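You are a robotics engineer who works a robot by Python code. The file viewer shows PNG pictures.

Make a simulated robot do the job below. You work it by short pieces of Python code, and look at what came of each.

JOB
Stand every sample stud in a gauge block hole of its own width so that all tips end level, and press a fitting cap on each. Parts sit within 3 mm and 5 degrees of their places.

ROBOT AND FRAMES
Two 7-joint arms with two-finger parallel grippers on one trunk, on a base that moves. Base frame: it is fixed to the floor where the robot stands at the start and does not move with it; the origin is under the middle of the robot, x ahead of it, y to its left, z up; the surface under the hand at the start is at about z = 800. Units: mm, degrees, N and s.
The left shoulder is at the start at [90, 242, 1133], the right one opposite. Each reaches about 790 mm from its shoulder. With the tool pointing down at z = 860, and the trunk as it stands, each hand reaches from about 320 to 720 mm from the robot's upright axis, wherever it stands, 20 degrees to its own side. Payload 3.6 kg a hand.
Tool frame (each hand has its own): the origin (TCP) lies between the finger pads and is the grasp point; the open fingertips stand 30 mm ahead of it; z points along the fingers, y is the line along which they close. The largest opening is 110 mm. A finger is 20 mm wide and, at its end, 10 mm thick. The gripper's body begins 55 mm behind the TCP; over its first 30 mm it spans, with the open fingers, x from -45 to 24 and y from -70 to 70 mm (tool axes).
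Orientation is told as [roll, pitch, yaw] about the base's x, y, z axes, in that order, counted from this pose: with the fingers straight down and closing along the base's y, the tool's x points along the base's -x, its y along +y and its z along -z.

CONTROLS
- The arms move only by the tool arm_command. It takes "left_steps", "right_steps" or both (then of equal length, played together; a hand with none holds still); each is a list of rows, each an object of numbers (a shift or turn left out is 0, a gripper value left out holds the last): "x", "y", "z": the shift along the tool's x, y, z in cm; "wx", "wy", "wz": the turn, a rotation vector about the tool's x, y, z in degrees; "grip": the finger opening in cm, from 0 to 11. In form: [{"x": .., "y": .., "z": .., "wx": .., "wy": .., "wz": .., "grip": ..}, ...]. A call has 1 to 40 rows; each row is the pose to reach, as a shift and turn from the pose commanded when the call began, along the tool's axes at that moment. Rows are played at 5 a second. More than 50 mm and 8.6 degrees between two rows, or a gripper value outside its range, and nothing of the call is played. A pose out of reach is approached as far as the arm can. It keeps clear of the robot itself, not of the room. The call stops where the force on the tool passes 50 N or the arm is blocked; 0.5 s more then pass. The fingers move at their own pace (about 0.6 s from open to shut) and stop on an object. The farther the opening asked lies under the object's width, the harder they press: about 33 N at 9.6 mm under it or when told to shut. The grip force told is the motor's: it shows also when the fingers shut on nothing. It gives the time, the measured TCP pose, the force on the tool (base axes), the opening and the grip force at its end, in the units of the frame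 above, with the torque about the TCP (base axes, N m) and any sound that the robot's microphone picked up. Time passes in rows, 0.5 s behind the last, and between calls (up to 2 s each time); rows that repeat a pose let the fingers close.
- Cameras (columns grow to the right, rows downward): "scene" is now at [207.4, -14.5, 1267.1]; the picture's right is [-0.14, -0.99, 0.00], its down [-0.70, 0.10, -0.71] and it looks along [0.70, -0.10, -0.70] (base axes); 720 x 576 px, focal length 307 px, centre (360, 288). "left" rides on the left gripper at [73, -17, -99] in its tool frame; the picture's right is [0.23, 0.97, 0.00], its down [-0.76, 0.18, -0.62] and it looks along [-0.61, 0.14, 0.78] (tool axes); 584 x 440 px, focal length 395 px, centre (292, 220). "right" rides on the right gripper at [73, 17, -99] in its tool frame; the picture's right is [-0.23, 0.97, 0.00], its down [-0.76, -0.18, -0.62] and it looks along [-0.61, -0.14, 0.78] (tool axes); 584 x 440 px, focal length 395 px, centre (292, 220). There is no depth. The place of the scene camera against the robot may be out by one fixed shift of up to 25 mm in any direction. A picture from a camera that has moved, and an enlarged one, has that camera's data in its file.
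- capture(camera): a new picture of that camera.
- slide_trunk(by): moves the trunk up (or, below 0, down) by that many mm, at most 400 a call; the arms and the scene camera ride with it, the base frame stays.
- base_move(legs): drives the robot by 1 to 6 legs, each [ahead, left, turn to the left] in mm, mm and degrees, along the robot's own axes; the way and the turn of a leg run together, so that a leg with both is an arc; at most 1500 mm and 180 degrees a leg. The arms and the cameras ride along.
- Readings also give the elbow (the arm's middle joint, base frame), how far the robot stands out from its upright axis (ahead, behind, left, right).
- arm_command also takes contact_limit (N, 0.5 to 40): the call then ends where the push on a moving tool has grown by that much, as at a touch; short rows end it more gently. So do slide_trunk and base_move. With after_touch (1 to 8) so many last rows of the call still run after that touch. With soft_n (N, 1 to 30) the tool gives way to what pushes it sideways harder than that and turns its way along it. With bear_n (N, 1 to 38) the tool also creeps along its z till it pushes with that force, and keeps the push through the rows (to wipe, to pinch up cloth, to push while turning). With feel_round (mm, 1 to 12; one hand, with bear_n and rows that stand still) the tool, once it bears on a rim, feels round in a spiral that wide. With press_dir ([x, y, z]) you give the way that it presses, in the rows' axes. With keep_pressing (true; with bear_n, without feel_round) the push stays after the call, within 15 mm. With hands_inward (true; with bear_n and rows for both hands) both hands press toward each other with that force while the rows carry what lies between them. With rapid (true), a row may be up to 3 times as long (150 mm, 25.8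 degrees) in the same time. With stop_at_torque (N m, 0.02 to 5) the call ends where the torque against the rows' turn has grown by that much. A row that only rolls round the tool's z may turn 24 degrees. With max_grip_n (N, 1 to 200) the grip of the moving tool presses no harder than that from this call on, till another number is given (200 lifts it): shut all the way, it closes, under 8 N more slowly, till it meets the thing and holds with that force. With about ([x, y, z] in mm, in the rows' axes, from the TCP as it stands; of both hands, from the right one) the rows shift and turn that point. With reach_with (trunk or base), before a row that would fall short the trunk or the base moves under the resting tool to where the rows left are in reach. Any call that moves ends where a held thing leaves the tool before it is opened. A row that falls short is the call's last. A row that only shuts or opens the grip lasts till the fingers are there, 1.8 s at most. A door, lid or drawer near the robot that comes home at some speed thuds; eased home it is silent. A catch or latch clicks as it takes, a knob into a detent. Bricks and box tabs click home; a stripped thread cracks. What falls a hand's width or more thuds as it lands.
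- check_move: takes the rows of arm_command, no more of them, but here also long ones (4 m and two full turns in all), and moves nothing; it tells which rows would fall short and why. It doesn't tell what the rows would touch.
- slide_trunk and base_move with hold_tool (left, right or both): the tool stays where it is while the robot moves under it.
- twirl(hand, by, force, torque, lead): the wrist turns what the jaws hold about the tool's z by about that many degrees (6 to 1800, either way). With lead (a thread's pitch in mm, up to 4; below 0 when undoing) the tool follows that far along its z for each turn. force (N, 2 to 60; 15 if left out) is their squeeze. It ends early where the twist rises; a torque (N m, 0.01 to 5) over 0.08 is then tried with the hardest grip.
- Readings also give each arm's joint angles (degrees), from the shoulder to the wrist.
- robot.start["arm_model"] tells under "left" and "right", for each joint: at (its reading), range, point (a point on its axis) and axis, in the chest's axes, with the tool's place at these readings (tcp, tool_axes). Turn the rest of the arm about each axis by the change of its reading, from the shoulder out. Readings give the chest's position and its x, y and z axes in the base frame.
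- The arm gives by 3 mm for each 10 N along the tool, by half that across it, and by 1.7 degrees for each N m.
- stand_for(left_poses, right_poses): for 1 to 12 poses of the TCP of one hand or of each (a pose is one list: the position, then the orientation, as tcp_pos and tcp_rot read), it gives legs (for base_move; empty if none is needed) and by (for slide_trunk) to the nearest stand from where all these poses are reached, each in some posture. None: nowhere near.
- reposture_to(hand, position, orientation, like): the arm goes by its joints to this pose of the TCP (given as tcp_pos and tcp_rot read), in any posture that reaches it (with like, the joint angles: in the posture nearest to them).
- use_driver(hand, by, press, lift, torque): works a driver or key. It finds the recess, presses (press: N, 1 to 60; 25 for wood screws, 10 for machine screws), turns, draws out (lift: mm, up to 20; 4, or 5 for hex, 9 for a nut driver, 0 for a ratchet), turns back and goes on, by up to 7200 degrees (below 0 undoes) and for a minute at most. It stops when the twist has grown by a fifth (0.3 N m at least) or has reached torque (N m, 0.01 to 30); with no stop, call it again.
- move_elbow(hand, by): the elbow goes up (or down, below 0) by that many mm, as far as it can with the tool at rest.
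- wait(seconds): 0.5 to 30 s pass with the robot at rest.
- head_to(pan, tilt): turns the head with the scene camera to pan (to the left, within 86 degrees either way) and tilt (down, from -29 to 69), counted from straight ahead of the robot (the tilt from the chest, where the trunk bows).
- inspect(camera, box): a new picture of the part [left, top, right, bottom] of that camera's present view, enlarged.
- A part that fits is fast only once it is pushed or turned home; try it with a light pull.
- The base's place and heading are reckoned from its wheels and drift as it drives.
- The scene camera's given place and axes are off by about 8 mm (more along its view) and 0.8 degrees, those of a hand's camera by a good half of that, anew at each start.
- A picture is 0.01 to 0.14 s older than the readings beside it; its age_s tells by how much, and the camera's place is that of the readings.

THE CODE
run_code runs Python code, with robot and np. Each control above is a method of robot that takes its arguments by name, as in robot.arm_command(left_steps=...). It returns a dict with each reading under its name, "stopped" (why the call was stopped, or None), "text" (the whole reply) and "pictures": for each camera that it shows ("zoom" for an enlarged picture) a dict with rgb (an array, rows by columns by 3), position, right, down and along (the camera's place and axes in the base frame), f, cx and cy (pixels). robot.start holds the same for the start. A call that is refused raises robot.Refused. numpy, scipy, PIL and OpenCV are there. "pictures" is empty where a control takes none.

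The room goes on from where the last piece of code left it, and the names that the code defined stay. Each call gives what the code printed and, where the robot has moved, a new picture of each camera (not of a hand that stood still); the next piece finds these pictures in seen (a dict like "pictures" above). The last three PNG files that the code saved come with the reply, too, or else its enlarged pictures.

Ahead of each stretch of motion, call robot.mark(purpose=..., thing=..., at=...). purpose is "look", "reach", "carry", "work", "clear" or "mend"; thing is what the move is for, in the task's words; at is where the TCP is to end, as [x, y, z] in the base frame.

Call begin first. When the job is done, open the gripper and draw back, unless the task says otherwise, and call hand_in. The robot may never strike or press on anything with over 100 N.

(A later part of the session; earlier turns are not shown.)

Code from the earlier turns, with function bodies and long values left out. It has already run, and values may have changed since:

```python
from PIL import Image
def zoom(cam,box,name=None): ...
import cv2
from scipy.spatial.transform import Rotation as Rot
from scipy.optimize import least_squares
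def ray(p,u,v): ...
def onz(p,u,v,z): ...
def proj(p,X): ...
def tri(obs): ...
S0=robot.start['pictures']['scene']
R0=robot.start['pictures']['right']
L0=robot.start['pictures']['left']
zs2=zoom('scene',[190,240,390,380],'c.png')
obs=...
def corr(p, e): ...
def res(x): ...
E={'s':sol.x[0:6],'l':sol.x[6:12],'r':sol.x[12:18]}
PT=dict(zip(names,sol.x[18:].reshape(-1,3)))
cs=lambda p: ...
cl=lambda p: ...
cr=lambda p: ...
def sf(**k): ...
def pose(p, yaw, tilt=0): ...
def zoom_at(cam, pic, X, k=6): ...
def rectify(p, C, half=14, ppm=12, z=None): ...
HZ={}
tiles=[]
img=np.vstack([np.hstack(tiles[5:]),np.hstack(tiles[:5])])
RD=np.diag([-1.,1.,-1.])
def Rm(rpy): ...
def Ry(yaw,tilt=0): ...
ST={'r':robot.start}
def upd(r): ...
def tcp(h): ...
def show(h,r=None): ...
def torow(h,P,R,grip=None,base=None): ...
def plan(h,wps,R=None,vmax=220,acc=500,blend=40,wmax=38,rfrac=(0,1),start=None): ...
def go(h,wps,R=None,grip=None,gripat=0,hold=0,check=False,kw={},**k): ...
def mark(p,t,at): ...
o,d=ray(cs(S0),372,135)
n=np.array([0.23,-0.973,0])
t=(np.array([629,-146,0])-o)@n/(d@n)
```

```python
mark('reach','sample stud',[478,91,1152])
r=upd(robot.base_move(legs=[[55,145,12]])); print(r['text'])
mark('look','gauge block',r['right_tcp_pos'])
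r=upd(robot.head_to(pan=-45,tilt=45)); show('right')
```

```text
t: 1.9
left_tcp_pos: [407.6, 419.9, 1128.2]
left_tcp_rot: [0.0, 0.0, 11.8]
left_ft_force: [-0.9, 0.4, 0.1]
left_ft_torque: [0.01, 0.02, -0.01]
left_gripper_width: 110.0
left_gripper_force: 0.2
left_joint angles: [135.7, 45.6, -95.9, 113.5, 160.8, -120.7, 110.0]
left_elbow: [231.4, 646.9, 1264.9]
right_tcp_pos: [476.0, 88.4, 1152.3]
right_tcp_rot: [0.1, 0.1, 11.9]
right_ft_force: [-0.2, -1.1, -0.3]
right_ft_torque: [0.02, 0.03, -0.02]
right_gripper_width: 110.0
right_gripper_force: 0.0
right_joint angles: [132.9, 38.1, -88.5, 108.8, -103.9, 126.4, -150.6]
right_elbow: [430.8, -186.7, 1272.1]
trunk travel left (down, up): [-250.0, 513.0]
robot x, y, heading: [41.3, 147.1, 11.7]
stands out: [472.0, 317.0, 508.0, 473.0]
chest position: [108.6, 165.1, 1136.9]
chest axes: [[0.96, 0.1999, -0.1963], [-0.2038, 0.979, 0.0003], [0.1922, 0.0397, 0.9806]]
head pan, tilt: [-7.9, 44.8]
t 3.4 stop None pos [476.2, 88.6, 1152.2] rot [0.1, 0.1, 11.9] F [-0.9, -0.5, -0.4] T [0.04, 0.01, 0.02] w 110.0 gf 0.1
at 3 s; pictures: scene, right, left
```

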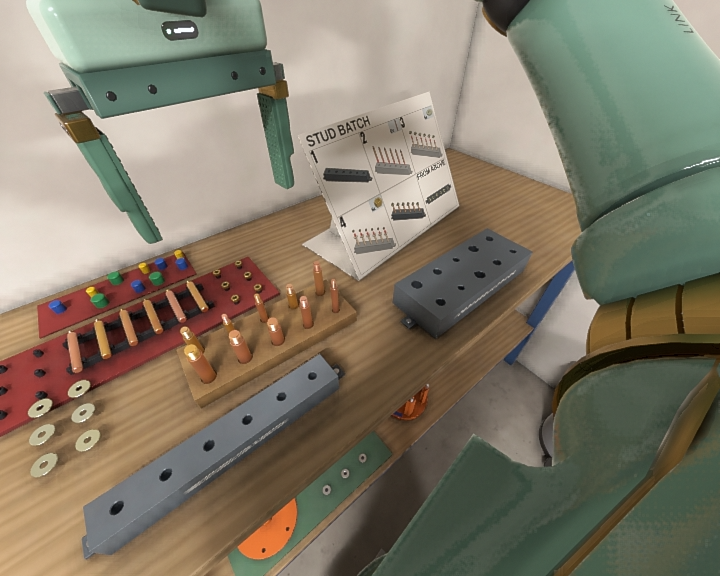

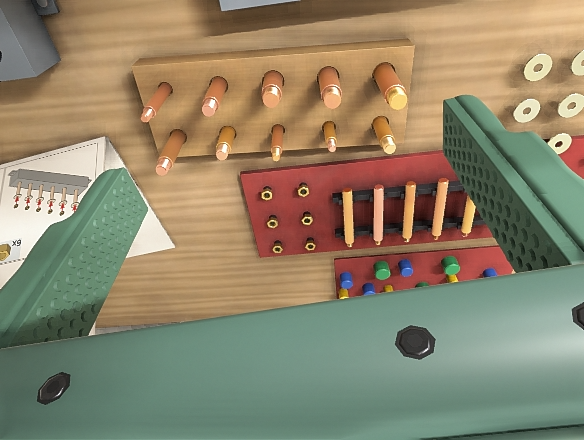

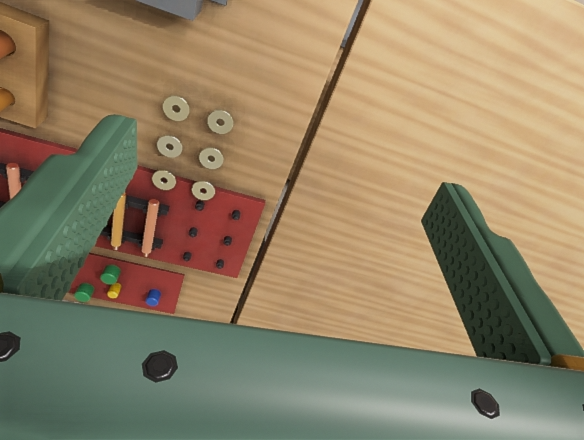

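```python
A0=dict(seen['right']); A0s=dict(seen['scene'])
za=zoom('right',[125,50,265,180],'a.png')
zb=zoom('right',[255,35,420,165],'b.png')
zc=zoom('scene',[165,250,365,410],'c.png')
for n in ['N1','N2','N3','N4','N5','F1','F2','F3','F5']:
    print(n,proj(cr(za),PT[n]),proj(cr(zb),PT[n]),proj(cs(zc),PT[n]))
```

```text
N1 [982.08 185.79] [499.78 236.59] [106.22 337.22]
N2 [759.52 180.81] [277.22 231.61] [261.68 287.17]
N3 [548.13 176.08] [ 65.83 226.88] [397.78 240.29]
N4 [338.14 213.5 ] [-144.16  264.3 ] [507.38 161.88]
N5 [121.18 236.67] [-361.12  287.47] [614.93  98.83]
F1 [953.33 343.3 ] [471.03 394.1 ] [ 84.32 270.16]
F2 [757.72 341.35] [275.42 392.15] [224.95 222.03]
F3 [567.7  370.56] [ 85.4  421.36] [340.81 150.73]
F5 [178.96 413.73] [-303.34  464.53] [554.15  37.18]
at 3 s; pictures: a.png, b.png, c.png
```

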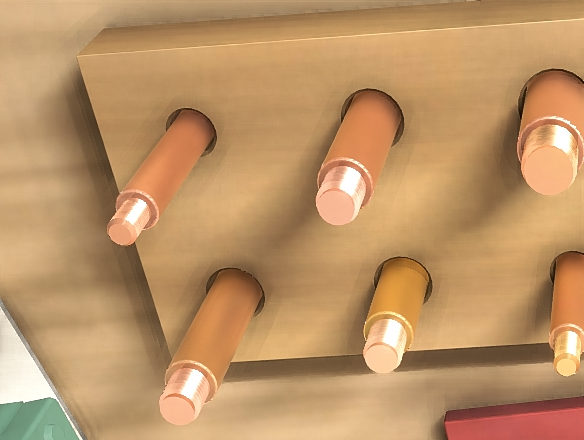

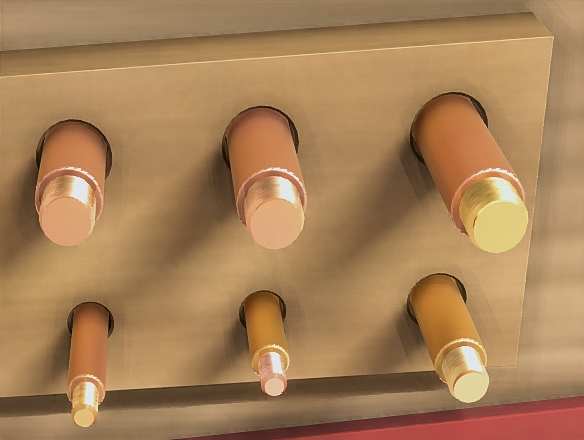

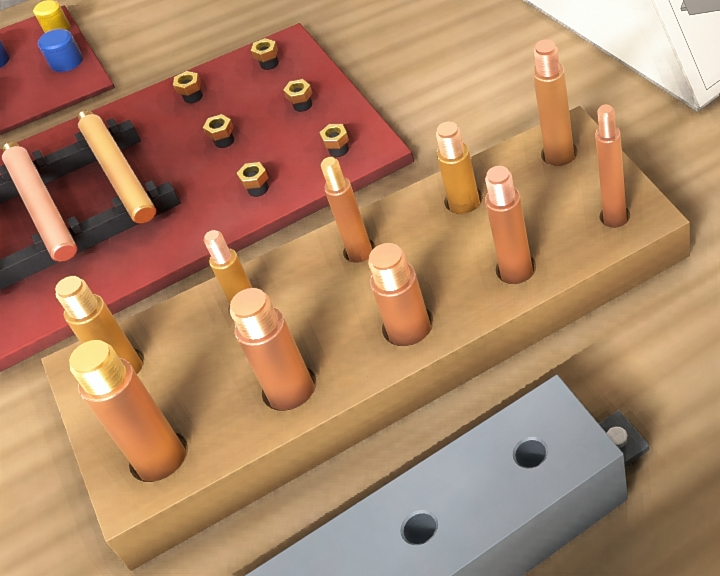

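```python
YAW=6.0; RG=Ry(YAW)
mark('reach','sample stud (wide, longest)',[549,183,888])
r=go('right',[[540,170,1020],[548.5,183,955]],R=RG,grip=40,blend=60)
A1=dict(r['pictures']['right'])
zd=zoom('right',[190,70,400,228],'a.png')
ze=zoom('right',[0,100,300,326],'b.png')
```

```text
t 5.8 stop None pos [548.4, 182.6, 956.4] rot [0.0, -0.2, 5.9] F [-0.3, 0.3, 0.4] T [-0.02, -0.01, -0.03] w 40.2 gf 0.1
Traceback (most recent call last):
  File "code16", line 5, in <module>
    A1=dict(r['pictures']['right'])
            ~~~~~~~~~~~~~^^^^^^^^^
KeyError: 'right'
at 6 s; pictures: scene, right
```

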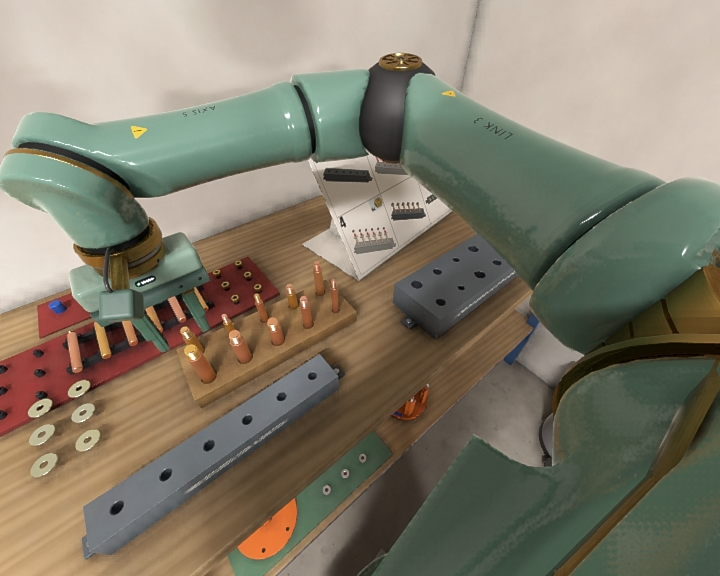

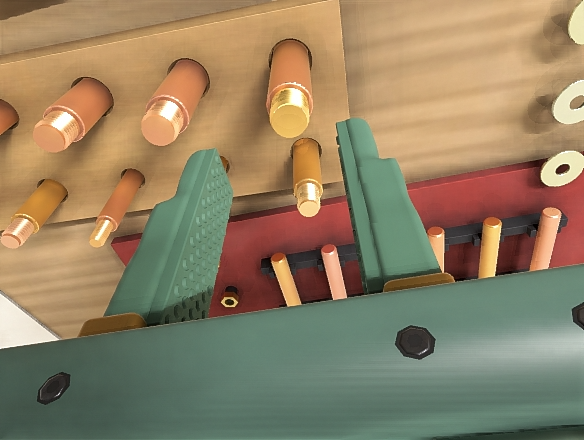

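```python
def cap(cam):
    r=robot.capture(camera=cam); return dict(r['pictures'][cam])
A1=cap('right')
zd=zoom('right',[190,30,400,230],'a.png')
ze=zoom('right',[0,50,280,261],'b.png')
for n in ['N1','N2','N3','F1','F2','F3']:
    print(n,proj(cr(zd),PT[n]),proj(cr(ze),PT[n]))
p,R=tcp('right')
for q in [(10,20,30),(-10,20,30),(10,-20,30),(-10,-20,30)]: print(q,proj(cr(zd),p+R@np.array(q)),proj(zd,p+R@np.array(q)))
```

```text
N1 [291.54 215.08] [614.72 162.16]
N2 [ 10.65 231.62] [348.48 177.84]
N3 [-237.18  247.3 ] [113.57 192.7 ]
F1 [330.22 398.8 ] [651.38 336.3 ]
F2 [101.4  409.95] [434.49 346.87]
F3 [-131.61  468.79] [213.63 402.64]
(10, 20, 30) [399.58 195.86] [402.37 217.83]
(-10, 20, 30) [416.98 304.23] [419.28 322.25]
(10, -20, 30) [154.42 248.39] [162.2  268.92]
(-10, -20, 30) [190.6  348.54] [197.17 365.59]
at 6 s; pictures: a.png, b.png
```

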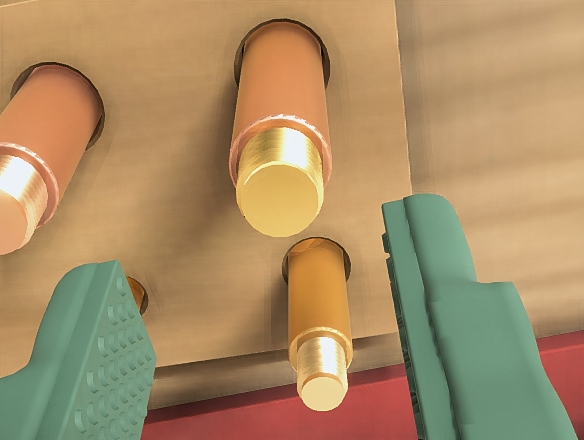

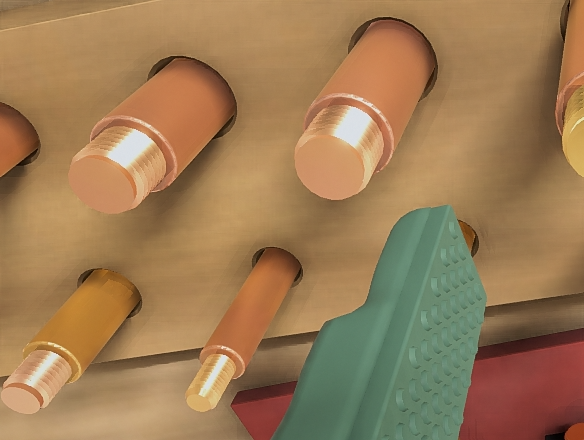

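```python
zg=zoom('right',[160,125,280,215],'a.png')
zh=zoom('right',[300,100,420,190],'b.png')
im=Image.fromarray(A0['rgb'])
c1=im.crop((90,150,170,230)).resize((640,640),Image.BICUBIC); c2=im.crop((425,80,505,160)).resize((640,640),Image.BICUBIC)
o=Image.new('RGB',(1280,640)); o.paste(c1,(0,0)); o.paste(c2,(640,0)); o.save('c.png')
print({k:v for k,v in zg.items() if k!='rgb'})
```

```text
{'position': array([ 473.3,  190.6, 1054. ]), 'right': array([0.13, 0.99, 0.  ]), 'down': array([ 0.77, -0.1 ,  0.62]), 'along': array([ 0.62, -0.08, -0.78]), 'f': 1921.8, 'cx': 642.4, 'cy': 463.3, 'age_s': 0.041}
at 6 s; pictures: a.png, b.png, c.png
```

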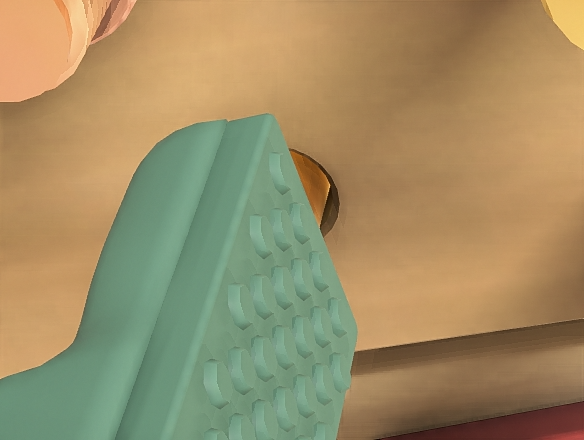

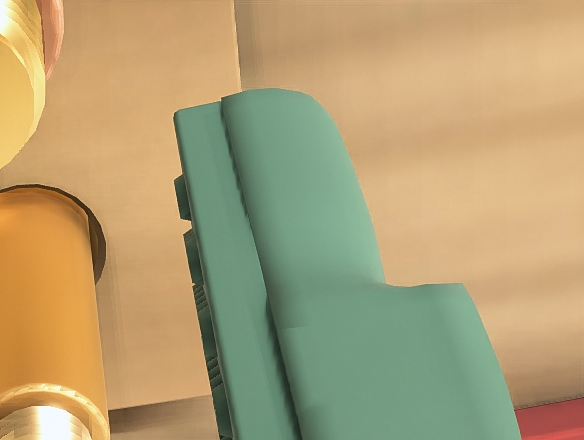

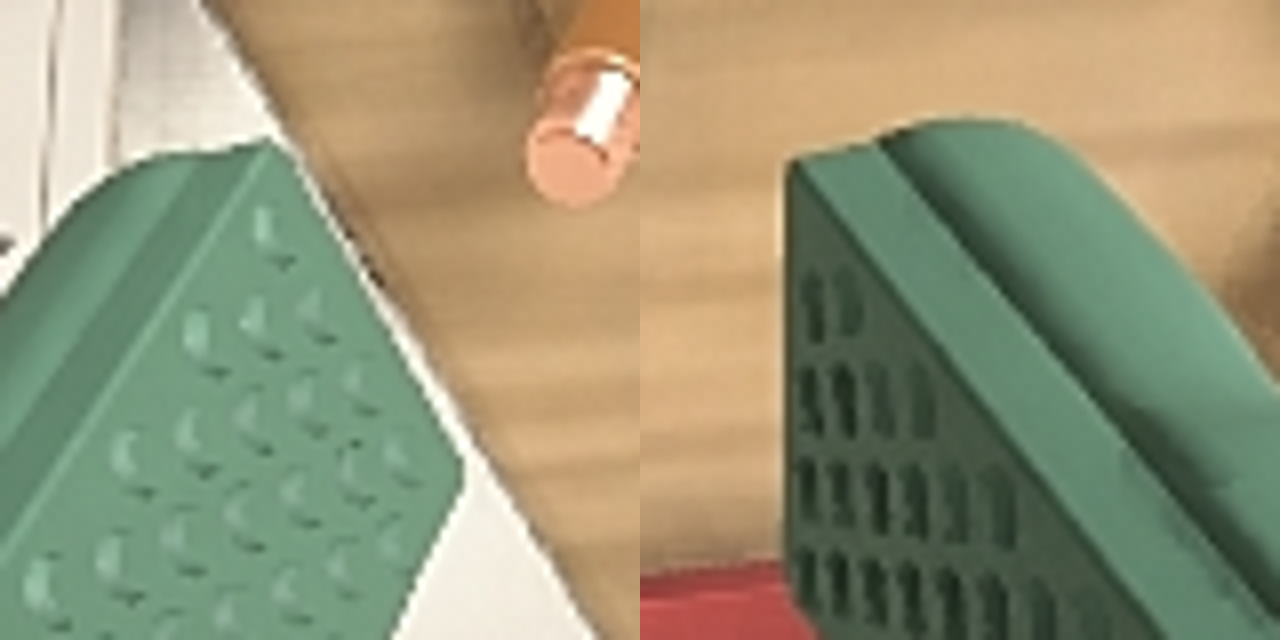

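```python
def camtool(p,tp,R):
    # picture p re-expressed in the tool frame
    q=dict(p); q['position']=R.T@(np.array(p['position'])-tp)
    for k in ('right','down','along'): q[k]=R.T@np.array(p[k])
    return q
p1,R1=tcp('right')
p0_,R0_=np.array(robot.start['right_tcp_pos']),Rm(robot.start['right_tcp_rot'])
print(camtool(R0,p0_,R0_)['position'],camtool(A1,p1,R1)['position'])
fing=[(camtool(zg,p1,R1),1,-1,40.1,272,113,2),(camtool(zg,p1,R1),-1,-1,40.1,358,333,3),(camtool(zh,p1,R1),1,1,40.1,174,112,2),
(camtool(R0,p0_,R0_),1,-1,110,124.1,166.9,.5),(camtool(R0,p0_,R0_),-1,-1,110,148.4,209.0,.6),(camtool(R0,p0_,R0_),1,1,110,443.4,100.25,.5),(camtool(R0,p0_,R0_),-1,1,110,443.4,154.4,1)]
obsA={'N1':[('r',zb,499,226),('r',zd,279,201),('s2',zc,92,357)],'N2':[('r',zb,275,224),('r',ze,332,168),('s2',zc,250,303)],
'N3':[('r',zb,66,221),('r',za,548,170),('r',ze,101,183),('s2',zc,386,256)],'N4':[('r',za,336,207),('s2',zc,498,174)],'N5':[('r',za,121,232),('s2',zc,606,110)],
'F1':[('r',zb,471,387),('r',zd,322,393),('s2',zc,69,286)],'F2':[('r',zb,273,387),('s2',zc,213,237)],'F3':[('r',zb,84,417),('r',za,566,366),('r',ze,200,399),('s2',zc,329,163)],
'F4':[('r',za,381,359),('r',ze,20,398),('s2',zc,447,129)],'F5':[('r',za,177,409),('s2',zc,545,47)],
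'rk_nr_t':[('r',za,78,56),('s2',zc,690,223)],'rk_nl_t':[('r',zb,554,37),('s2',zc,107,545)],'rk_nl_b':[('r',zb,533,12),('s2',zc,135,568)],'rk_nr_b':[('r',za,105,27),('s2',zc,688,253)]}
obs['F4']=[('s',zs2,462,167)]
names=list(obs); PT['F4']=np.array([613,9,878.])
def odo(P,o): return Rot.from_euler('z',o[2],degrees=True).apply(P)+[o[0],o[1],0]
def res2(x):
    E={'s':x[0:6],'l':x[6:12],'r':x[12:18],'s2':x[18:24]}; o=x[24:27]; a,dl,zt=x[27:30]; X=x[30:].reshape(-1,3); r=[]
    D=dict(zip(names,X))
    for n,P in D.items():
        for c,p,u,v in obs[n]: r+=list((proj(corr(p,E[c]),odo(P,o))-[u,v])/1.5)
        for c,p,u,v in obsA.get(n,[]): r+=list((proj(corr(p,E[c]),P)-[u,v])/1.5)
    for p,sx,sy,w,u,v,sg in fing: r+=list((proj(corr(p,E['r']),[sx*a,sy*(w/2+dl),zt])-[u,v])/sg)
    r+=[(a-10)/1,(dl-.5)/1,(zt-30)/.7]
    hz=np.array([D['H%d'%i][2] for i in range(10)]); r+=list((hz-hz.mean())/0.3)
    r+=[(D['rk_nr_t'][2]-D['rk_nl_t'][2])/.3,(D['rk_nr_t'][2]-D['rk_fr_t'][2])/.3,(D['rk_nr_b'][2]-D['rk_nl_b'][2])/.3,(D['lbh1'][2]-D['lb_fr'][2])/.3,(D['lbh2'][2]-D['lb_fr'][2])/.3]
    r+=list((D['rk_nr_t'][:2]-D['rk_nr_b'][:2])/.5)+list((D['rk_nl_t'][:2]-D['rk_nl_b'][:2])/.5)
    r+=list(E['s']/[15,15,15,.6,.6,.6])+list(E['s2']/[15,15,15,.6,.6,.6])+list(E['l']/[3,3,4,.35,.35,.35])+list(E['r']/[3,3,4,.35,.35,.35])+list(o/[3,3,.4])
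    return np.array(r)
x0=np.r_[E['s'],E['l'],E['r'],E['s'],0,0,0,10,.5,30,np.array([PT[n] for n in names]).ravel()]
sol=least_squares(res2,x0); x=sol.x
E={'s':x[0:6],'l':x[6:12],'r':x[12:18],'s2':x[18:24]};print(E,x[24:30], np.sqrt((sol.fun**2).mean()),np.abs(sol.fun).max())
PT=dict(zip(names,x[30:].reshape(-1,3)))
for n in names: print(n,PT[n])
```

```text
[ 73.74  15.93 -98.27] [ 73.54  15.68 -97.86]
{'s': array([-1.67, 19.16, -8.35,  0.09, -0.31, -0.14]), 'l': array([-0.86, -4.41,  0.58, -0.03,  0.3 ,  0.3 ]), 'r': array([ 5.35,  0.49,  6.45, -0.07, -0.03, -0.37]), 's2': array([-1.13, 12.93, -5.04, -0.22, -0.08, -0.01])} [ 0.65 -0.54 -0.18  9.85  0.98 29.66] 0.44048093672603683 1.7823343508993623
N1 [545.03 185.54 902.44]
N2 [548.34 127.57 889.53]
N3 [550.46  69.48 878.95]
N4 [553.62  11.58 894.77]
N5 [556.58 -46.55 902.06]
F1 [600.71 188.52 887.16]
F2 [604.56 130.45 877.79]
F3 [606.85  72.41 890.24]
F5 [612.4  -43.6  902.62]
rk_nr_t [532.53 -76.45 826.  ]
rk_nr_b [532.36 -76.35 799.67]
lb_fr [480.1   25.45 838.96]
screw [457.07  10.65 805.92]
nut1 [793.8   63.58 823.01]
nut2 [744.56  59.   823.62]
lbh1 [452.16  52.67 838.98]
lbh2 [446.86 104.92 838.99]
rk_nl_t [517.84 213.3  826.02]
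rk_nl_b [517.7  213.   799.63]
rk_fr_t [639.9  -71.09 826.  ]
tray [821.9   34.89 810.17]
H0 [ 449.85 -202.98  853.3 ]
H1 [ 456.05 -260.36  853.28]
H2 [ 462.11 -318.18  853.29]
H3 [ 468.04 -376.29  853.29]
H4 [ 474.53 -434.06  853.29]
H5 [ 507.42 -196.55  853.3 ]
H6 [ 513.79 -254.55  853.3 ]
H7 [ 520.03 -312.13  853.31]
H8 [ 525.9  -370.11  853.31]
H9 [ 532.26 -427.65  853.29]
F4 [609.54  14.35 879.08]
at 6 s; pictures: none, as the robot has not moved
```

```python
DIA={'N1':20,'N2':20,'N3':20,'N4':16,'F1':16,'F4':16,'F5':16,'N5':12,'F2':12,'F3':12}
P=PT['N1']+[0,0,-14]
mark('reach','sample stud (wide, longest)',P)
go('right',[[P[0],P[1],935],P],R=RG,vmax=120,blend=15)
Bpre=cap('right'); zpre=zoom('right',[190,90,400,290],'a.png')
r=upd(robot.arm_command(right_steps=[dict(grip=0.8)])); show('right')
zpost=zoom('right',[190,90,400,290],'b.png')
```

```text
t 7.2 stop None pos [544.3, 185.3, 885.5] rot [-0.1, 0.2, 5.9] F [1.1, 0.4, -0.2] T [-0.02, -0.03, -0.03] w 40.2 gf 0.0
t 7.8 stop None pos [544.7, 185.5, 885.9] rot [-0.1, 0.2, 5.9] F [0.3, 0.1, 0.2] T [0.02, -0.02, 0.02] w 19.6 gf 33.1
at 8 s; pictures: scene, right, a.png, b.png
```

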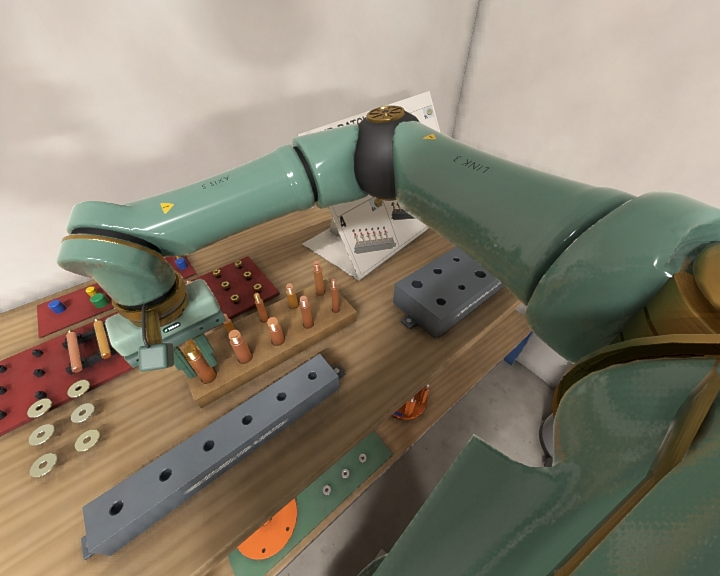

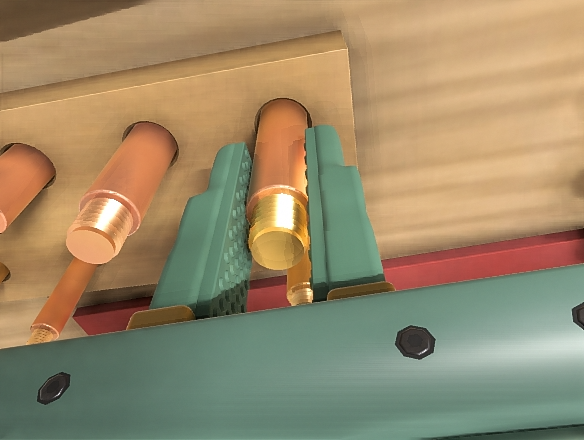

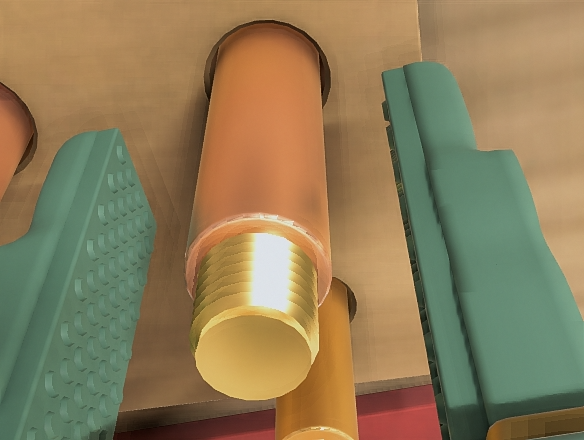

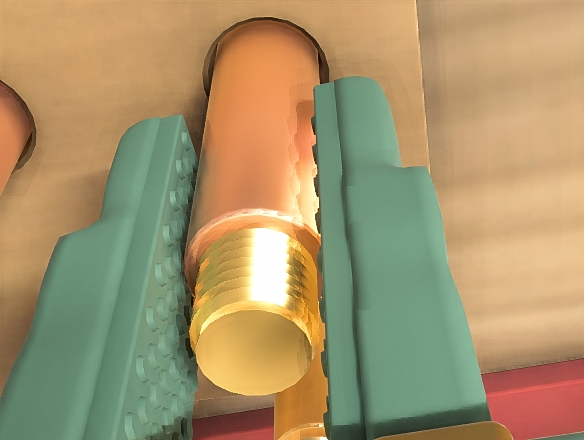

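```python
cr=lambda p:corr(p,E['r'])
pg,Rg=tcp('right')
print('tip now',tri([(cr(zpre),254,357),(cr(zd),279,201),(cr(zb),499,226)]), onz(cr(zpost),253,353,902.4))
H=PT['H2']
mark('carry','sample stud (wide, longest)',[H[0],H[1],900])
go('right',[[pg[0],pg[1],1012],[H[0],H[1],1012],[H[0],H[1],955]],R=RG,blend=[45,50],vmax=230)
B1=cap('right'); zk=zoom('right',[210,30,390,166],'a.png'); print(ST['r']['right_joint angles'],ST['r']['right_elbow'])
zk2=zoom('scene',[420,215,540,311],'b.png')
```

```text
tip now (array([545.42, 185.67, 900.97]), [np.float64(0.2), np.float64(0.4), np.float64(0.2)]) [544.   186.09 902.4 ]
t 11.8 stop None pos [489.8, -153.3, 1013.7] rot [-0.1, 0.2, 5.9] F [0.2, -0.3, -2.2] T [0.01, 0.0, -0.02] w 19.6 gf 32.8
[166.8, 81.2, -145.8, 124.6, -115.7, 114.3, -172.6] [287.8, -360.1, 1177.4]
at 12 s; pictures: scene, right, a.png, b.png
```

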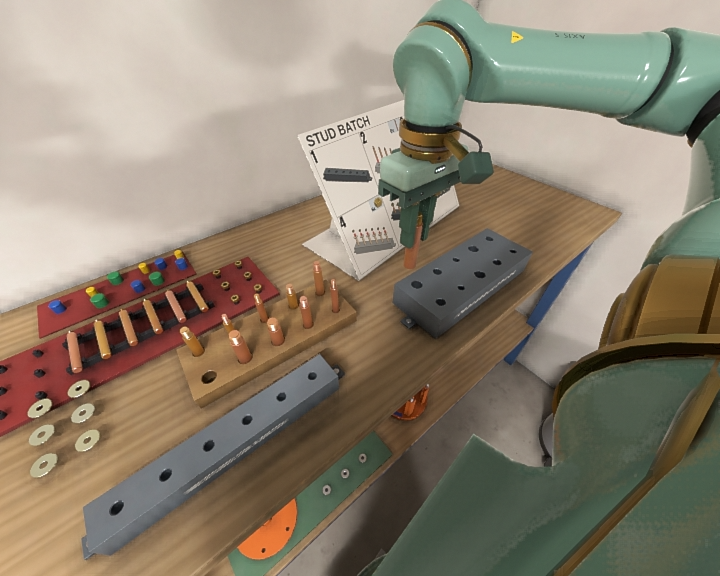

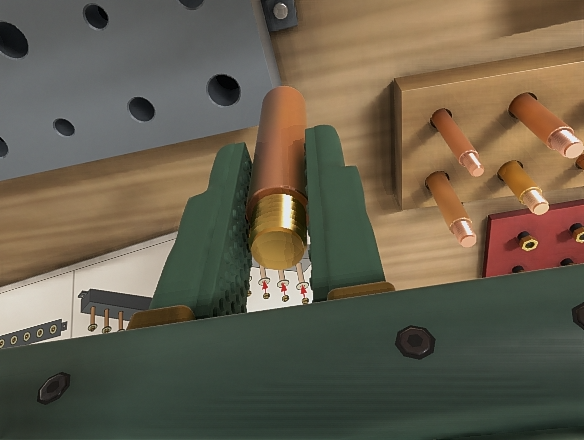

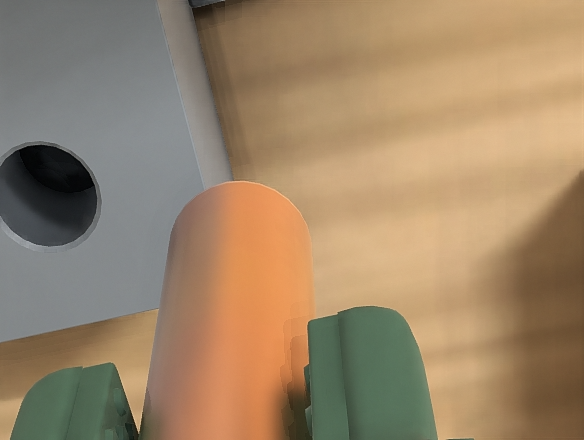

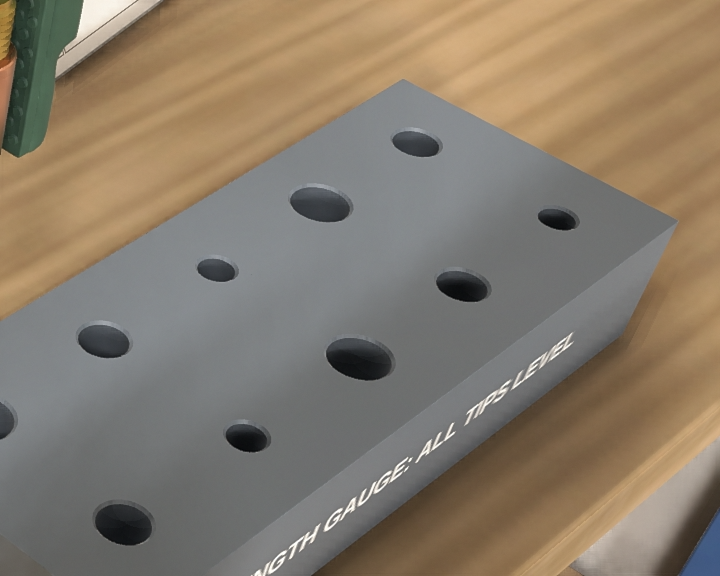

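```python
print(ST['r']['text'])
AM=robot.start['arm_model']
def fk(h,q,chest=None):
    m=AM[h]; Rr=np.eye(3); t=np.zeros(3); pts=[]
    for i in range(7):
        a=np.array(m['axis'][i]); a/=np.linalg.norm(a); p=np.array(m['point'][i])
        pts.append(Rr@p+t)
        Ri=Rot.from_rotvec(a*np.radians(q[i]-m['at'][i])).as_matrix()
        t=Rr@(p-Ri@p)+t; Rr=Rr@Ri
    cp,CA=chest or (np.array(ST['r']['chest position']),np.array(ST['r']['chest axes']).T)
    P=CA@(Rr@np.array(m['tcp'])+t)+cp; R=CA@Rr@np.array(m['tool_axes']).T
    return P,R,[CA@p+cp for p in pts]
P,R,pts=fk('right',ST['r']['right_joint angles']); print(P,Rot.from_matrix(R@RD).as_euler('xyz',degrees=True),pts[3],pts[1])
def ik(h,P,R,q0,chest=None,wq=0.02,margin=0):
    rg=np.array(AM[h]['range']); lo,hi=rg[:,0]+margin,rg[:,1]-margin
    q0=np.clip(np.array(q0,float),lo+.01,hi-.01)
    def f(q):
        p,r,_=fk(h,q,chest); return np.r_[p-P,3*Rot.from_matrix(r@R.T).as_rotvec(degrees=True),wq*(q-q0)]
    s=least_squares(f,q0,bounds=(lo,hi)); return s.x,np.linalg.norm(s.fun[:6])
q=ST['r']['right_joint angles']
for n,z in [('H2',955),('H0',1010),('H4',1010),('H9',1010),('H9',890),('N1',890),('F1',1010),('F5',890)]:
    for yaw in (-60,-40,-20,6,30):
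        s,e=ik('right',np.r_[PT[n][:2],z],Ry(yaw),q,margin=3); print(n,z,yaw,s.round(0),round(e,1))
```

```text
t: 11.8
left_tcp_pos: [408.1, 419.9, 1127.8]
left_tcp_rot: [0.0, 0.1, 11.8]
left_ft_force: [0.2, -0.2, -0.5]
left_ft_torque: [-0.01, -0.03, -0.02]
left_gripper_width: 110.0
left_gripper_force: 0.1
left_joint angles: [136.2, 45.6, -96.6, 113.5, 160.7, -120.1, 109.5]
left_elbow: [230.9, 644.3, 1268.7]
right_tcp_pos: [489.8, -153.3, 1013.7]
right_tcp_rot: [-0.1, 0.2, 5.9]
right_ft_force: [0.2, -0.3, -2.2]
right_ft_torque: [0.01, 0.0, -0.02]
right_gripper_width: 19.6
right_gripper_force: 32.8
right_joint angles: [166.8, 81.2, -145.8, 124.6, -115.7, 114.3, -172.6]
right_elbow: [287.8, -360.1, 1177.4]
right hand out of reach, approached as far as the arm can: row 12 (row 12: joint 1, 3, 7 at its end (1 is at the shoulder); short by 35.0 mm and 0.0 degrees)
right joints allow a turn about the tool's z of: [340.0, 0.0]
trunk travel left (down, up): [-250.0, 513.0]
robot x, y, heading: [41.3, 146.9, 11.7]
stands out: [472.0, 317.0, 509.0, 618.0]
chest position: [109.3, 164.4, 1136.5]
chest axes: [[0.9599, 0.1998, -0.1968], [-0.2037, 0.979, 0.0002], [0.1927, 0.0399, 0.9804]]
head pan, tilt: [-45.0, 44.9]
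[ 488.98 -152.85 1012.63] [-0.06  0.25  5.87] [ 286.88 -357.94 1180.89] [ 177.1   -68.36 1132.85]
H2 955 -60 [ 145.  110. -119.  113. -149.  136. -153.] 0.0
H2 955 -40 [ 136.  109. -113.  113. -143.  130. -169.] 0.0
H2 955 -20 [  51.  113.  -53.  113. -103.   87. -169.] 0.3
H2 955 6 [  18.  131.  -41.  123.  -90.   51. -169.] 36.7
H2 955 30 [ 144.   89. -144.  125. -148.  111. -169.] 146.4
H0 1010 -60 [ 162.  100. -130.  129. -141.  144. -132.] 0.0
H0 1010 -40 [ 159.  100. -128.  129. -140.  143. -151.] 0.0
H0 1010 -20 [ 153.   99. -123.  129. -138.  140. -169.] 0.0
H0 1010 6 [ 167.   89. -144.  131. -130.  128. -169.] 47.6
H0 1010 30 [ 163.   80. -144.  138. -127.  118. -169.] 87.3
H4 1010 -60 [  95.  104.  -73.   87. -133.  125. -169.] 0.1
H4 1010 -40 [  36.  120.  -46.   92.  -90.   85. -169.] 15.3
H4 1010 -20 [  31.  126.  -47.  102.  -90.   69. -169.] 48.9
H4 1010 6 [  17.  138.  -50.  114.  -90.   40. -169.] 83.6
H4 1010 30 [   7.  144.  -57.  118. -102.   13. -169.] 98.7
H9 1010 -60 [  72.   94.  -50.   76. -135.  125. -169.] 0.6
H9 1010 -40 [  18.  115.  -27.   82.  -90.   87. -169.] 16.3
H9 1010 -20 [  19.  121.  -33.   93.  -90.   72. -169.] 49.5
H9 1010 6 [ 155.   88. -144.   93. -141.  105. -169.] 147.8
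H9 1010 30 [ 148.   88. -144.  100. -149.   96. -169.] 194.7
H9 890 -60 [ 151.   96. -144.   76. -125.  103. -157.] 0.0
H9 890 -40 [   8.  102.  -24.   77.  -93.   78. -169.] 2.1
H9 890 -20 [   6.  110.  -31.   88.  -90.   62. -169.] 31.8
H9 890 6 [  -5.  122.  -35.   99.  -90.   37. -169.] 62.6
H9 890 30 [ -21.  136.  -42.  104.  -90.    5. -169.] 75.6
N1 890 -60 [ 108.   20. -108.   95. -111.   88.  -61.] 0.0
N1 890 -40 [ 109.   20. -110.   95. -109.   86.  -81.] 0.0
N1 890 -20 [ 110.   20. -111.   95. -107.   85. -100.] 0.0
N1 890 6 [ 111.   19. -113.   95. -106.   83. -126.] 0.0
N1 890 30 [ 112.   19. -114.   95. -104.   82. -150.] 0.0
F1 1010 -60 [ 123.   16. -111.   79.  -96.   97.  -80.] 0.0
F1 1010 -40 [ 123.   16. -111.   79.  -95.   96. -100.] 0.0
F1 1010 -20 [ 123.   16. -112.   79.  -95.   96. -120.] 0.0
F1 1010 6 [ 124.   16. -112.   79.  -94.   95. -146.] 0.0
F1 1010 30 [ 126.   15. -116.   80.  -90.   92. -169.] 1.9
F5 890 -60 [ 118.   50. -124.   98. -105.   81.  -89.] 0.0
F5 890 -40 [ 119.   50. -125.   98. -104.   80. -109.] 0.0
F5 890 -20 [ 120.   50. -126.   98. -103.   80. -129.] 0.0
F5 890 6 [ 121.   49. -127.   98. -102.   79. -155.] 0.0
F5 890 30 [ 131.   43. -144.  101.  -93.   64. -169.] 12.6
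at 12 s; pictures: none, as the robot has not moved
```

```python
from scipy.ndimage import map_coordinates, gaussian_filter
def circ(C,r,th,ax=None):
    e1,e2=(np.array([1.,0,0]),np.array([0,1.,0])) if ax is None else ax
    return np.asarray(C)+r*(np.cos(th)[:,None]*e1+np.sin(th)[:,None]*e2)
def edges(p,C,r,th,sign,win,img=None,sig=1.0):
    # sign +1: brighter outside, -1: brighter inside, 0: any colour edge
    uv=proj(p,circ(C,r,th)); uv2=proj(p,circ(C,r,th+1e-3)); t=uv2-uv; t/=np.linalg.norm(t,axis=1)[:,None]
    n=np.stack([t[:,1],-t[:,0]],1); c=proj(p,np.asarray(C)); n*=np.sign(((uv-c)*n).sum(1))[:,None]
    s=np.arange(-win,win+.01,.25); Q=uv[:,None,:]+s[None,:,None]*n[:,None,:]
    im=p['rgb'].astype(float) if img is None else img
    if im.ndim==2: im=im[...,None]
    V=np.stack([map_coordinates(gaussian_filter(im[...,k],sig),[Q[...,1]-.5,Q[...,0]-.5],order=1,mode='nearest') for k in range(im.shape[2])],-1)
    G=np.gradient(V,axis=1)*4
    g=np.linalg.norm(G,axis=2) if sign==0 else sign*G.mean(2)
    k=g.argmax(1); Hh,Ww=p['rgb'].shape[:2]
    pts=Q[np.arange(len(th)),k]; ok=(pts[:,0]>2)&(pts[:,0]<Ww-2)&(pts[:,1]>2)&(pts[:,1]<Hh-2)&(k>0)&(k<len(s)-1)
    return pts,g.max(1),ok
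def fitcirc(p,C,r,th=None,sign=0,wins=(20,8,4),freer=True,img=None,gmin=2):
    th=np.linspace(0,2*np.pi,90,endpoint=False) if th is None else th
    C=np.array(C,float)
    for w in wins:
        pts,g,ok=edges(p,C,r,th,sign,w,img); ok&=g>gmin
        W=np.array([onz(p,u,v,C[2])[:2] for u,v in pts[ok]])
        f=lambda x:np.linalg.norm(W-x[:2],axis=1)-(x[2] if freer else r)
        s=least_squares(f,[C[0],C[1],r],loss='cauchy',f_scale=.15)
        C[:2]=s.x[:2]; r=s.x[2] if freer else r
    return C,r,float(np.median(np.abs(s.fun))),int((np.abs(s.fun)<.25).sum())
def draw(p,circs,name=None,img=None):
    im=np.ascontiguousarray(p['rgb'].copy() if img is None else img)
    for C,r,col in circs:
        for u,v in proj(p,circ(C,r,np.linspace(0,2*np.pi,40,endpoint=False))): cv2.circle(im,(int(round((u-.5)*16)),int(round((v-.5)*16))),14,col,-1,cv2.LINE_AA,4)
    if name: Image.fromarray(im).save(name)
    return im
HD={0:17,1:13,2:21,3:17,4:13,5:21,6:17,7:13,8:21,9:17}
ZT=853.3
HOBS={i:[] for i in range(10)}
for i in range(10):
    C=np.r_[PT['H%d'%i][:2],ZT-1]
    print(i,'start',fitcirc(cr(HZ[i]),odo(C,x[24:27]),HD[i]/2,sign=1))
for i in (1,2,5,6,7):
    C=np.r_[PT['H%d'%i][:2],ZT-1]; z=zoom_at('right',cr(B1),C); f=fitcirc(cr(z),C,HD[i]/2,sign=1,wins=(30,10,4)); print(i,f,C); HOBS[i].append((z,f))
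pn,Rn=tcp('right')
tipT=Rg.T@(np.array([545.4,185.7,901.0])-pg); axT=Rg.T@np.array([0,0,-1.]); print('tip in tool',tipT)
cc=[(pn+Rn@(tipT+axT*L),10,c) for L,c in ((96,(255,0,0)),(100,(0,255,0)),(104,(0,0,255)))]
draw(cr(zk),cc,'a.png')
zs_=zoom('scene',[360,190,480,286],'b.png')
```

```text
0 start (array([ 450.82, -205.32,  852.3 ]), np.float64(8.350442137884766), 0.008653889098749978, 90)
1 start (array([ 456.85, -263.16,  852.3 ]), np.float64(6.3553162118528235), 0.03720251561891086, 89)
2 start (array([ 462.88, -321.01,  852.3 ]), np.float64(10.344305879882766), 0.03552206467277674, 90)
3 start (array([ 468.92, -378.91,  852.3 ]), np.float64(8.356202454418224), 0.03827956631434937, 90)
4 start (array([ 474.97, -436.82,  852.3 ]), np.float64(6.3777417271370345), 0.0386778923378337, 90)
5 start (array([ 508.61, -199.32,  852.3 ]), np.float64(10.34308655644384), 0.035373089992971174, 87)
6 start (array([ 514.66, -257.14,  852.3 ]), np.float64(8.35544849229438), 0.002725527353594437, 90)
7 start (array([ 520.71, -314.99,  852.3 ]), np.float64(6.362255571051617), 0.004296826445058688, 89)
8 start (array([ 526.77, -372.92,  852.3 ]), np.float64(10.346786545871469), 0.041326833879709035, 77)
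9 start (array([ 532.83, -430.81,  852.3 ]), np.float64(8.368822937235512), 0.041832084154205695, 88)
1 (array([ 456.58, -260.18,  852.3 ]), np.float64(6.356226245293681), 0.021334244880353292, 90) [ 456.05 -260.36  852.3 ]
2 (array([ 462.71, -317.94,  852.3 ]), np.float64(10.344978998300743), 0.026806686698006565, 60) [ 462.11 -318.18  852.3 ]
5 (array([ 508.2 , -196.33,  852.3 ]), np.float64(10.339334459869622), 0.026687275534986732, 90) [ 507.42 -196.55  852.3 ]
6 (array([ 514.34, -254.09,  852.3 ]), np.float64(8.351327079306913), 0.026321584963922007, 90) [ 513.79 -254.55  852.3 ]
7 (array([ 520.49, -311.87,  852.3 ]), np.float64(6.36031989133897), 0.0228461258954904, 90) [ 520.03 -312.13  852.3 ]
tip in tool [ -0.66   0.1  -15.1 ]
at 12 s; pictures: a.png, b.png
```

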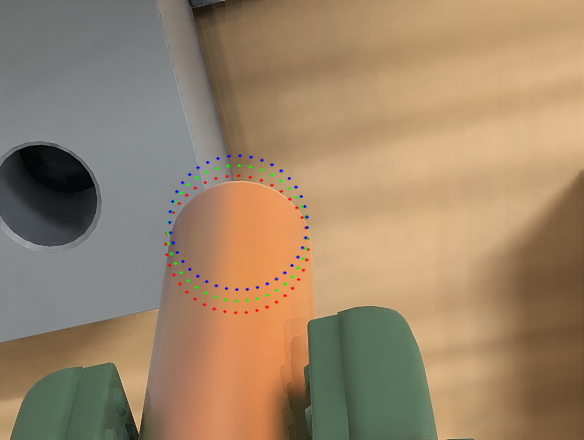

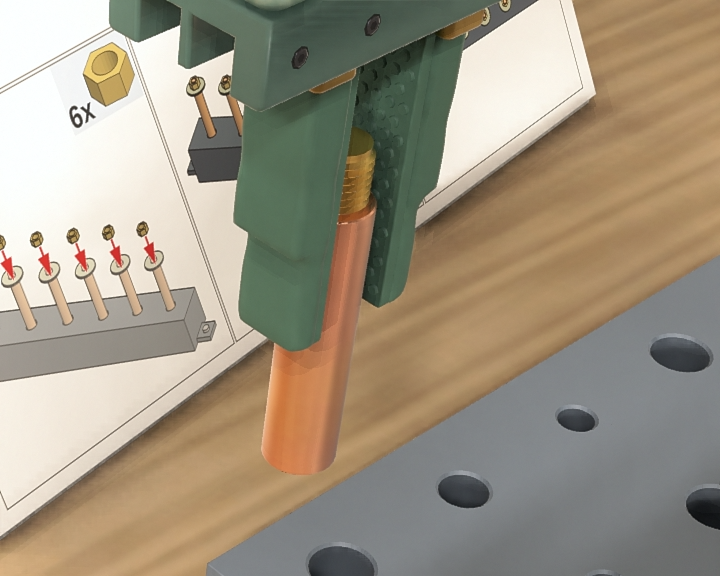

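```python
HP={i:PT['H%d'%i][:2]+[0.55,0.25] for i in range(10)}
YAW=-80.; RG=Ry(YAW)
H=HP[2]; off=RG@(tipT+axT*95.5); T=np.r_[H-off[:2],943]
r=go('right',[[T[0],T[1],1005],T],R=RG,blend=50,rfrac=(0,.85),check=True)
if 'short' not in r['text']:
    mark('carry','sample stud (wide, longest)',[T[0],T[1],890])
    go('right',[[T[0],T[1],1005],T],R=RG,blend=50,rfrac=(0,.85)); print(T,ST['r']['right_joint angles'],ST['r']['right_elbow'])
    B2=cap('right'); zk=zoom('right',[210,30,390,166],'a.png')
```

```text
15 every row is in reach
t 15.0 stop None pos [464.4, -315.8, 942.7] rot [0.0, 0.2, -80.1] F [-0.2, 0.5, -3.2] T [0.02, 0.0, 0.01] w 19.6 gf 32.4
[ 462.23 -317.    943.  ] [129.6, 107.9, -110.9, 113.2, -137.6, 122.7, -124.1] [184.4, -379.8, 1092.4]
at 15 s; pictures: scene, right, a.png
```

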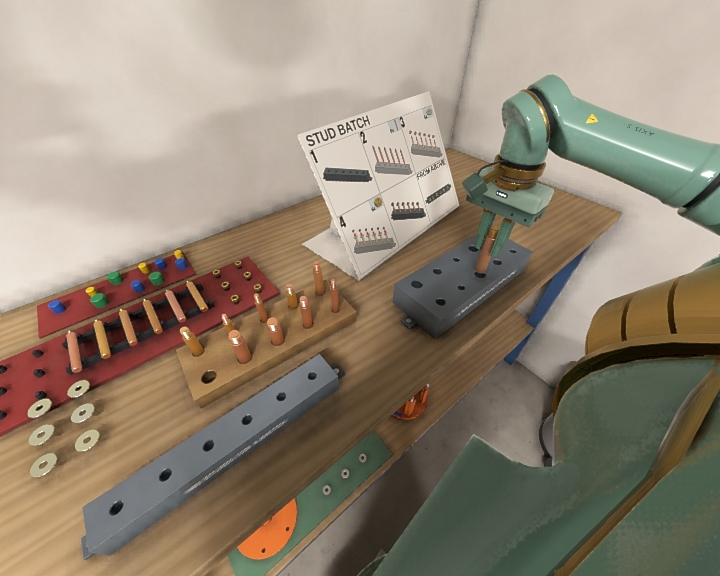

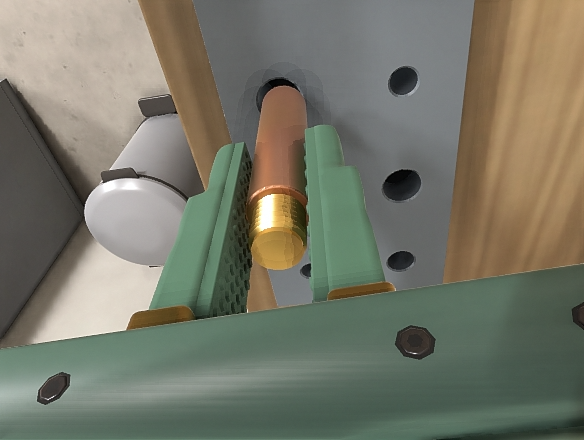

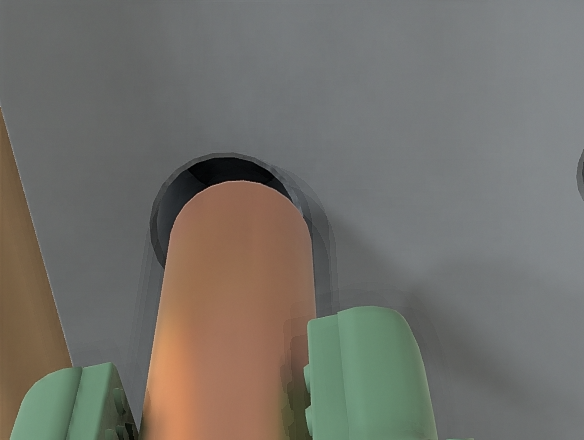

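```python
r=robot.capture(camera='right'); print(r['text'][:400]); print(r.keys())
B2=dict(r['pictures']['right'])
def th_range(a,b,n=50): return np.radians(np.linspace(a,b,n))
for i in (7,8,9):
    C=np.r_[HP[i],ZT-1]; z=zoom_at('right',cr(B2),C); f=fitcirc(cr(z),C,HD[i]/2-.15,sign=1,wins=(30,10,4)); print(i,f,C, z['position']); HOBS[i].append((z,f))
C=np.r_[HP[2],ZT-1]; z=zoom_at('right',cr(B2),C,5)
fh=fitcirc(cr(z),C,10.35,th=th_range(60,190),sign=1,wins=(20,8,4),freer=False); print('hole',fh)
pn,Rn=tcp('right'); print(camtool(z,pn,Rn)['position'])
Cb=pn+Rn@(tipT+axT*94.3)
fb=fitcirc(cr(z),Cb,10,th=th_range(30,170),sign=0,wins=(12,6,3),freer=False); print('stud',fb,Cb)
draw(cr(z),[(fh[0],fh[1],(0,255,0)),(fb[0],fb[1],(255,0,0))],'a.png')
zs_=zoom('scene',[425,215,545,311],'b.png')
```

```text
taken
dict_keys(['stopped', 'text', 'taken', 'pictures'])
7 (array([ 520.31, -312.69,  852.3 ]), np.float64(6.365542963764398), 0.017861426554369952, 90) [ 520.58 -311.88  852.3 ] [ 467.7 -242.4 1040.2]
8 (array([ 526.43, -370.5 ,  852.3 ]), np.float64(10.34597295874233), 0.02499669306362229, 90) [ 526.45 -369.86  852.3 ] [ 467.7 -242.4 1040.2]
9 (array([ 532.54, -428.36,  852.3 ]), np.float64(8.3550140297789), 0.026230277774450528, 90) [ 532.81 -427.4   852.3 ] [ 467.7 -242.4 1040.2]
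hole (array([ 462.57, -318.79,  852.3 ]), 10.35, 0.029753513713789204, 38)
[ 72.08  15.87 -97.25]
stud (array([ 465.35, -317.11,  863.5 ]), 10, 0.14455587782632406, 25) [ 464.78 -316.46  863.5 ]
at 15 s; pictures: a.png, b.png
```

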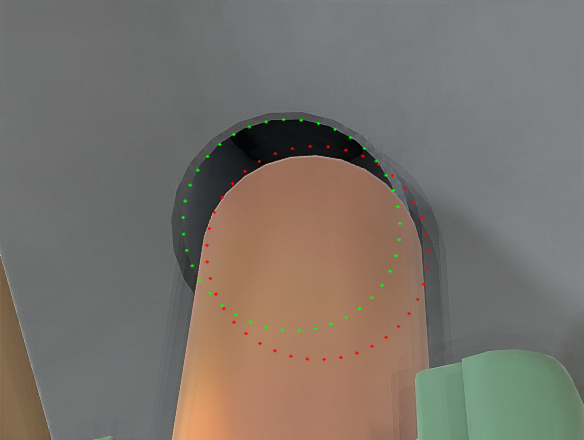

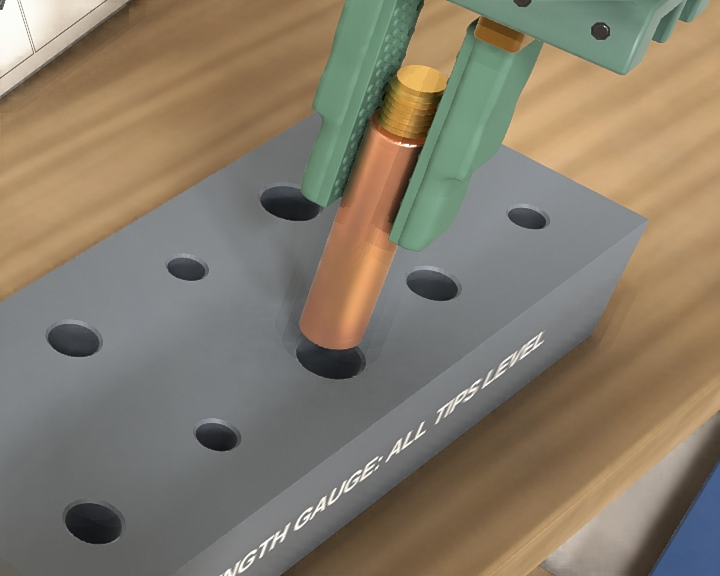

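```python
for nm,pp,(tp,RR) in [('start R',R0,(p0_,R0_)),('start L',L0,(np.array(robot.start['left_tcp_pos']),Rm(robot.start['left_tcp_rot']))),('A1',A1,(p1,R1)),('grasp',zpost,(pg,Rg)),('now',B2,tcp('right'))]:
    c=camtool(pp,tp,RR); print(nm,c['position'],np.round(c['right'],4).tolist(),np.round(c['along'],4).tolist())
def cframe(p):
    M=np.array([p['right'],p['down'],p['along']],float).T; return np.array(p['position'],float),M
def to_cam(p,X): o,M=cframe(p); return M.T@(np.asarray(X)-o)
def from_cam(p,x): o,M=cframe(p); return o+M@x
def orange(p): im=p['rgb'].astype(float); return (im[...,0]-im[...,2])
g=cr(zpost)
ft=fitcirc(g,[545.4,185.7,901.0],7,th=th_range(0,360,90),sign=0,wins=(10,5,3)); print('tip',ft)
draw(g,[(ft[0],ft[1],(0,0,255))],'b.png')
zc_=cr(z)
for L in (92,93,94,95):
    Cb=from_cam(zc_,to_cam(g,ft[0]-[0,0,L]))
    fb=fitcirc(zc_,Cb,10,th=th_range(20,180),sign=-1,wins=(20,8,3),freer=False,img=orange(z)); print(L,fb,Cb)
draw(zc_,[(fh[0],fh[1],(0,255,0)),(fb[0],fb[1],(255,0,0))],'a.png')
```

```text
start R [ 73.74  15.93 -98.27] [-0.2277, 0.9737, 0.0004] [-0.6066, -0.1422, 0.7821]
start L [ 72.53 -16.9  -98.53] [0.2266, 0.974, 0.0021] [-0.6085, 0.1399, 0.781]
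A1 [ 73.54  15.68 -97.86] [-0.2276, 0.9738, -0.0007] [-0.6054, -0.141, 0.7833]
grasp [ 74.83  16.47 -97.97] [-0.2275, 0.9738, 0.0002] [-0.6054, -0.1415, 0.7831]
now [ 72.08  15.87 -97.25] [-0.228, 0.9737, -0.0012] [-0.606, -0.1409, 0.7829]
tip (array([545.55, 185.9 , 901.  ]), np.float64(7.139082111904017), 0.03455443364918853, 86)
92 (array([ 464.82, -317.37,  865.1 ]), 10, 0.0454834732038254, 49) [ 465.06 -319.49  865.1 ]
93 (array([ 464.77, -317.7 ,  864.1 ]), 10, 0.027733676281012976, 49) [ 465.06 -319.49  864.1 ]
94 (array([ 464.71, -318.05,  863.1 ]), 10, 0.022627443704655192, 50) [ 465.07 -319.49  863.1 ]
95 (array([ 464.66, -318.39,  862.1 ]), 10, 0.027056612638237, 48) [ 465.07 -319.49  862.1 ]
at 15 s; pictures: b.png, a.png
```

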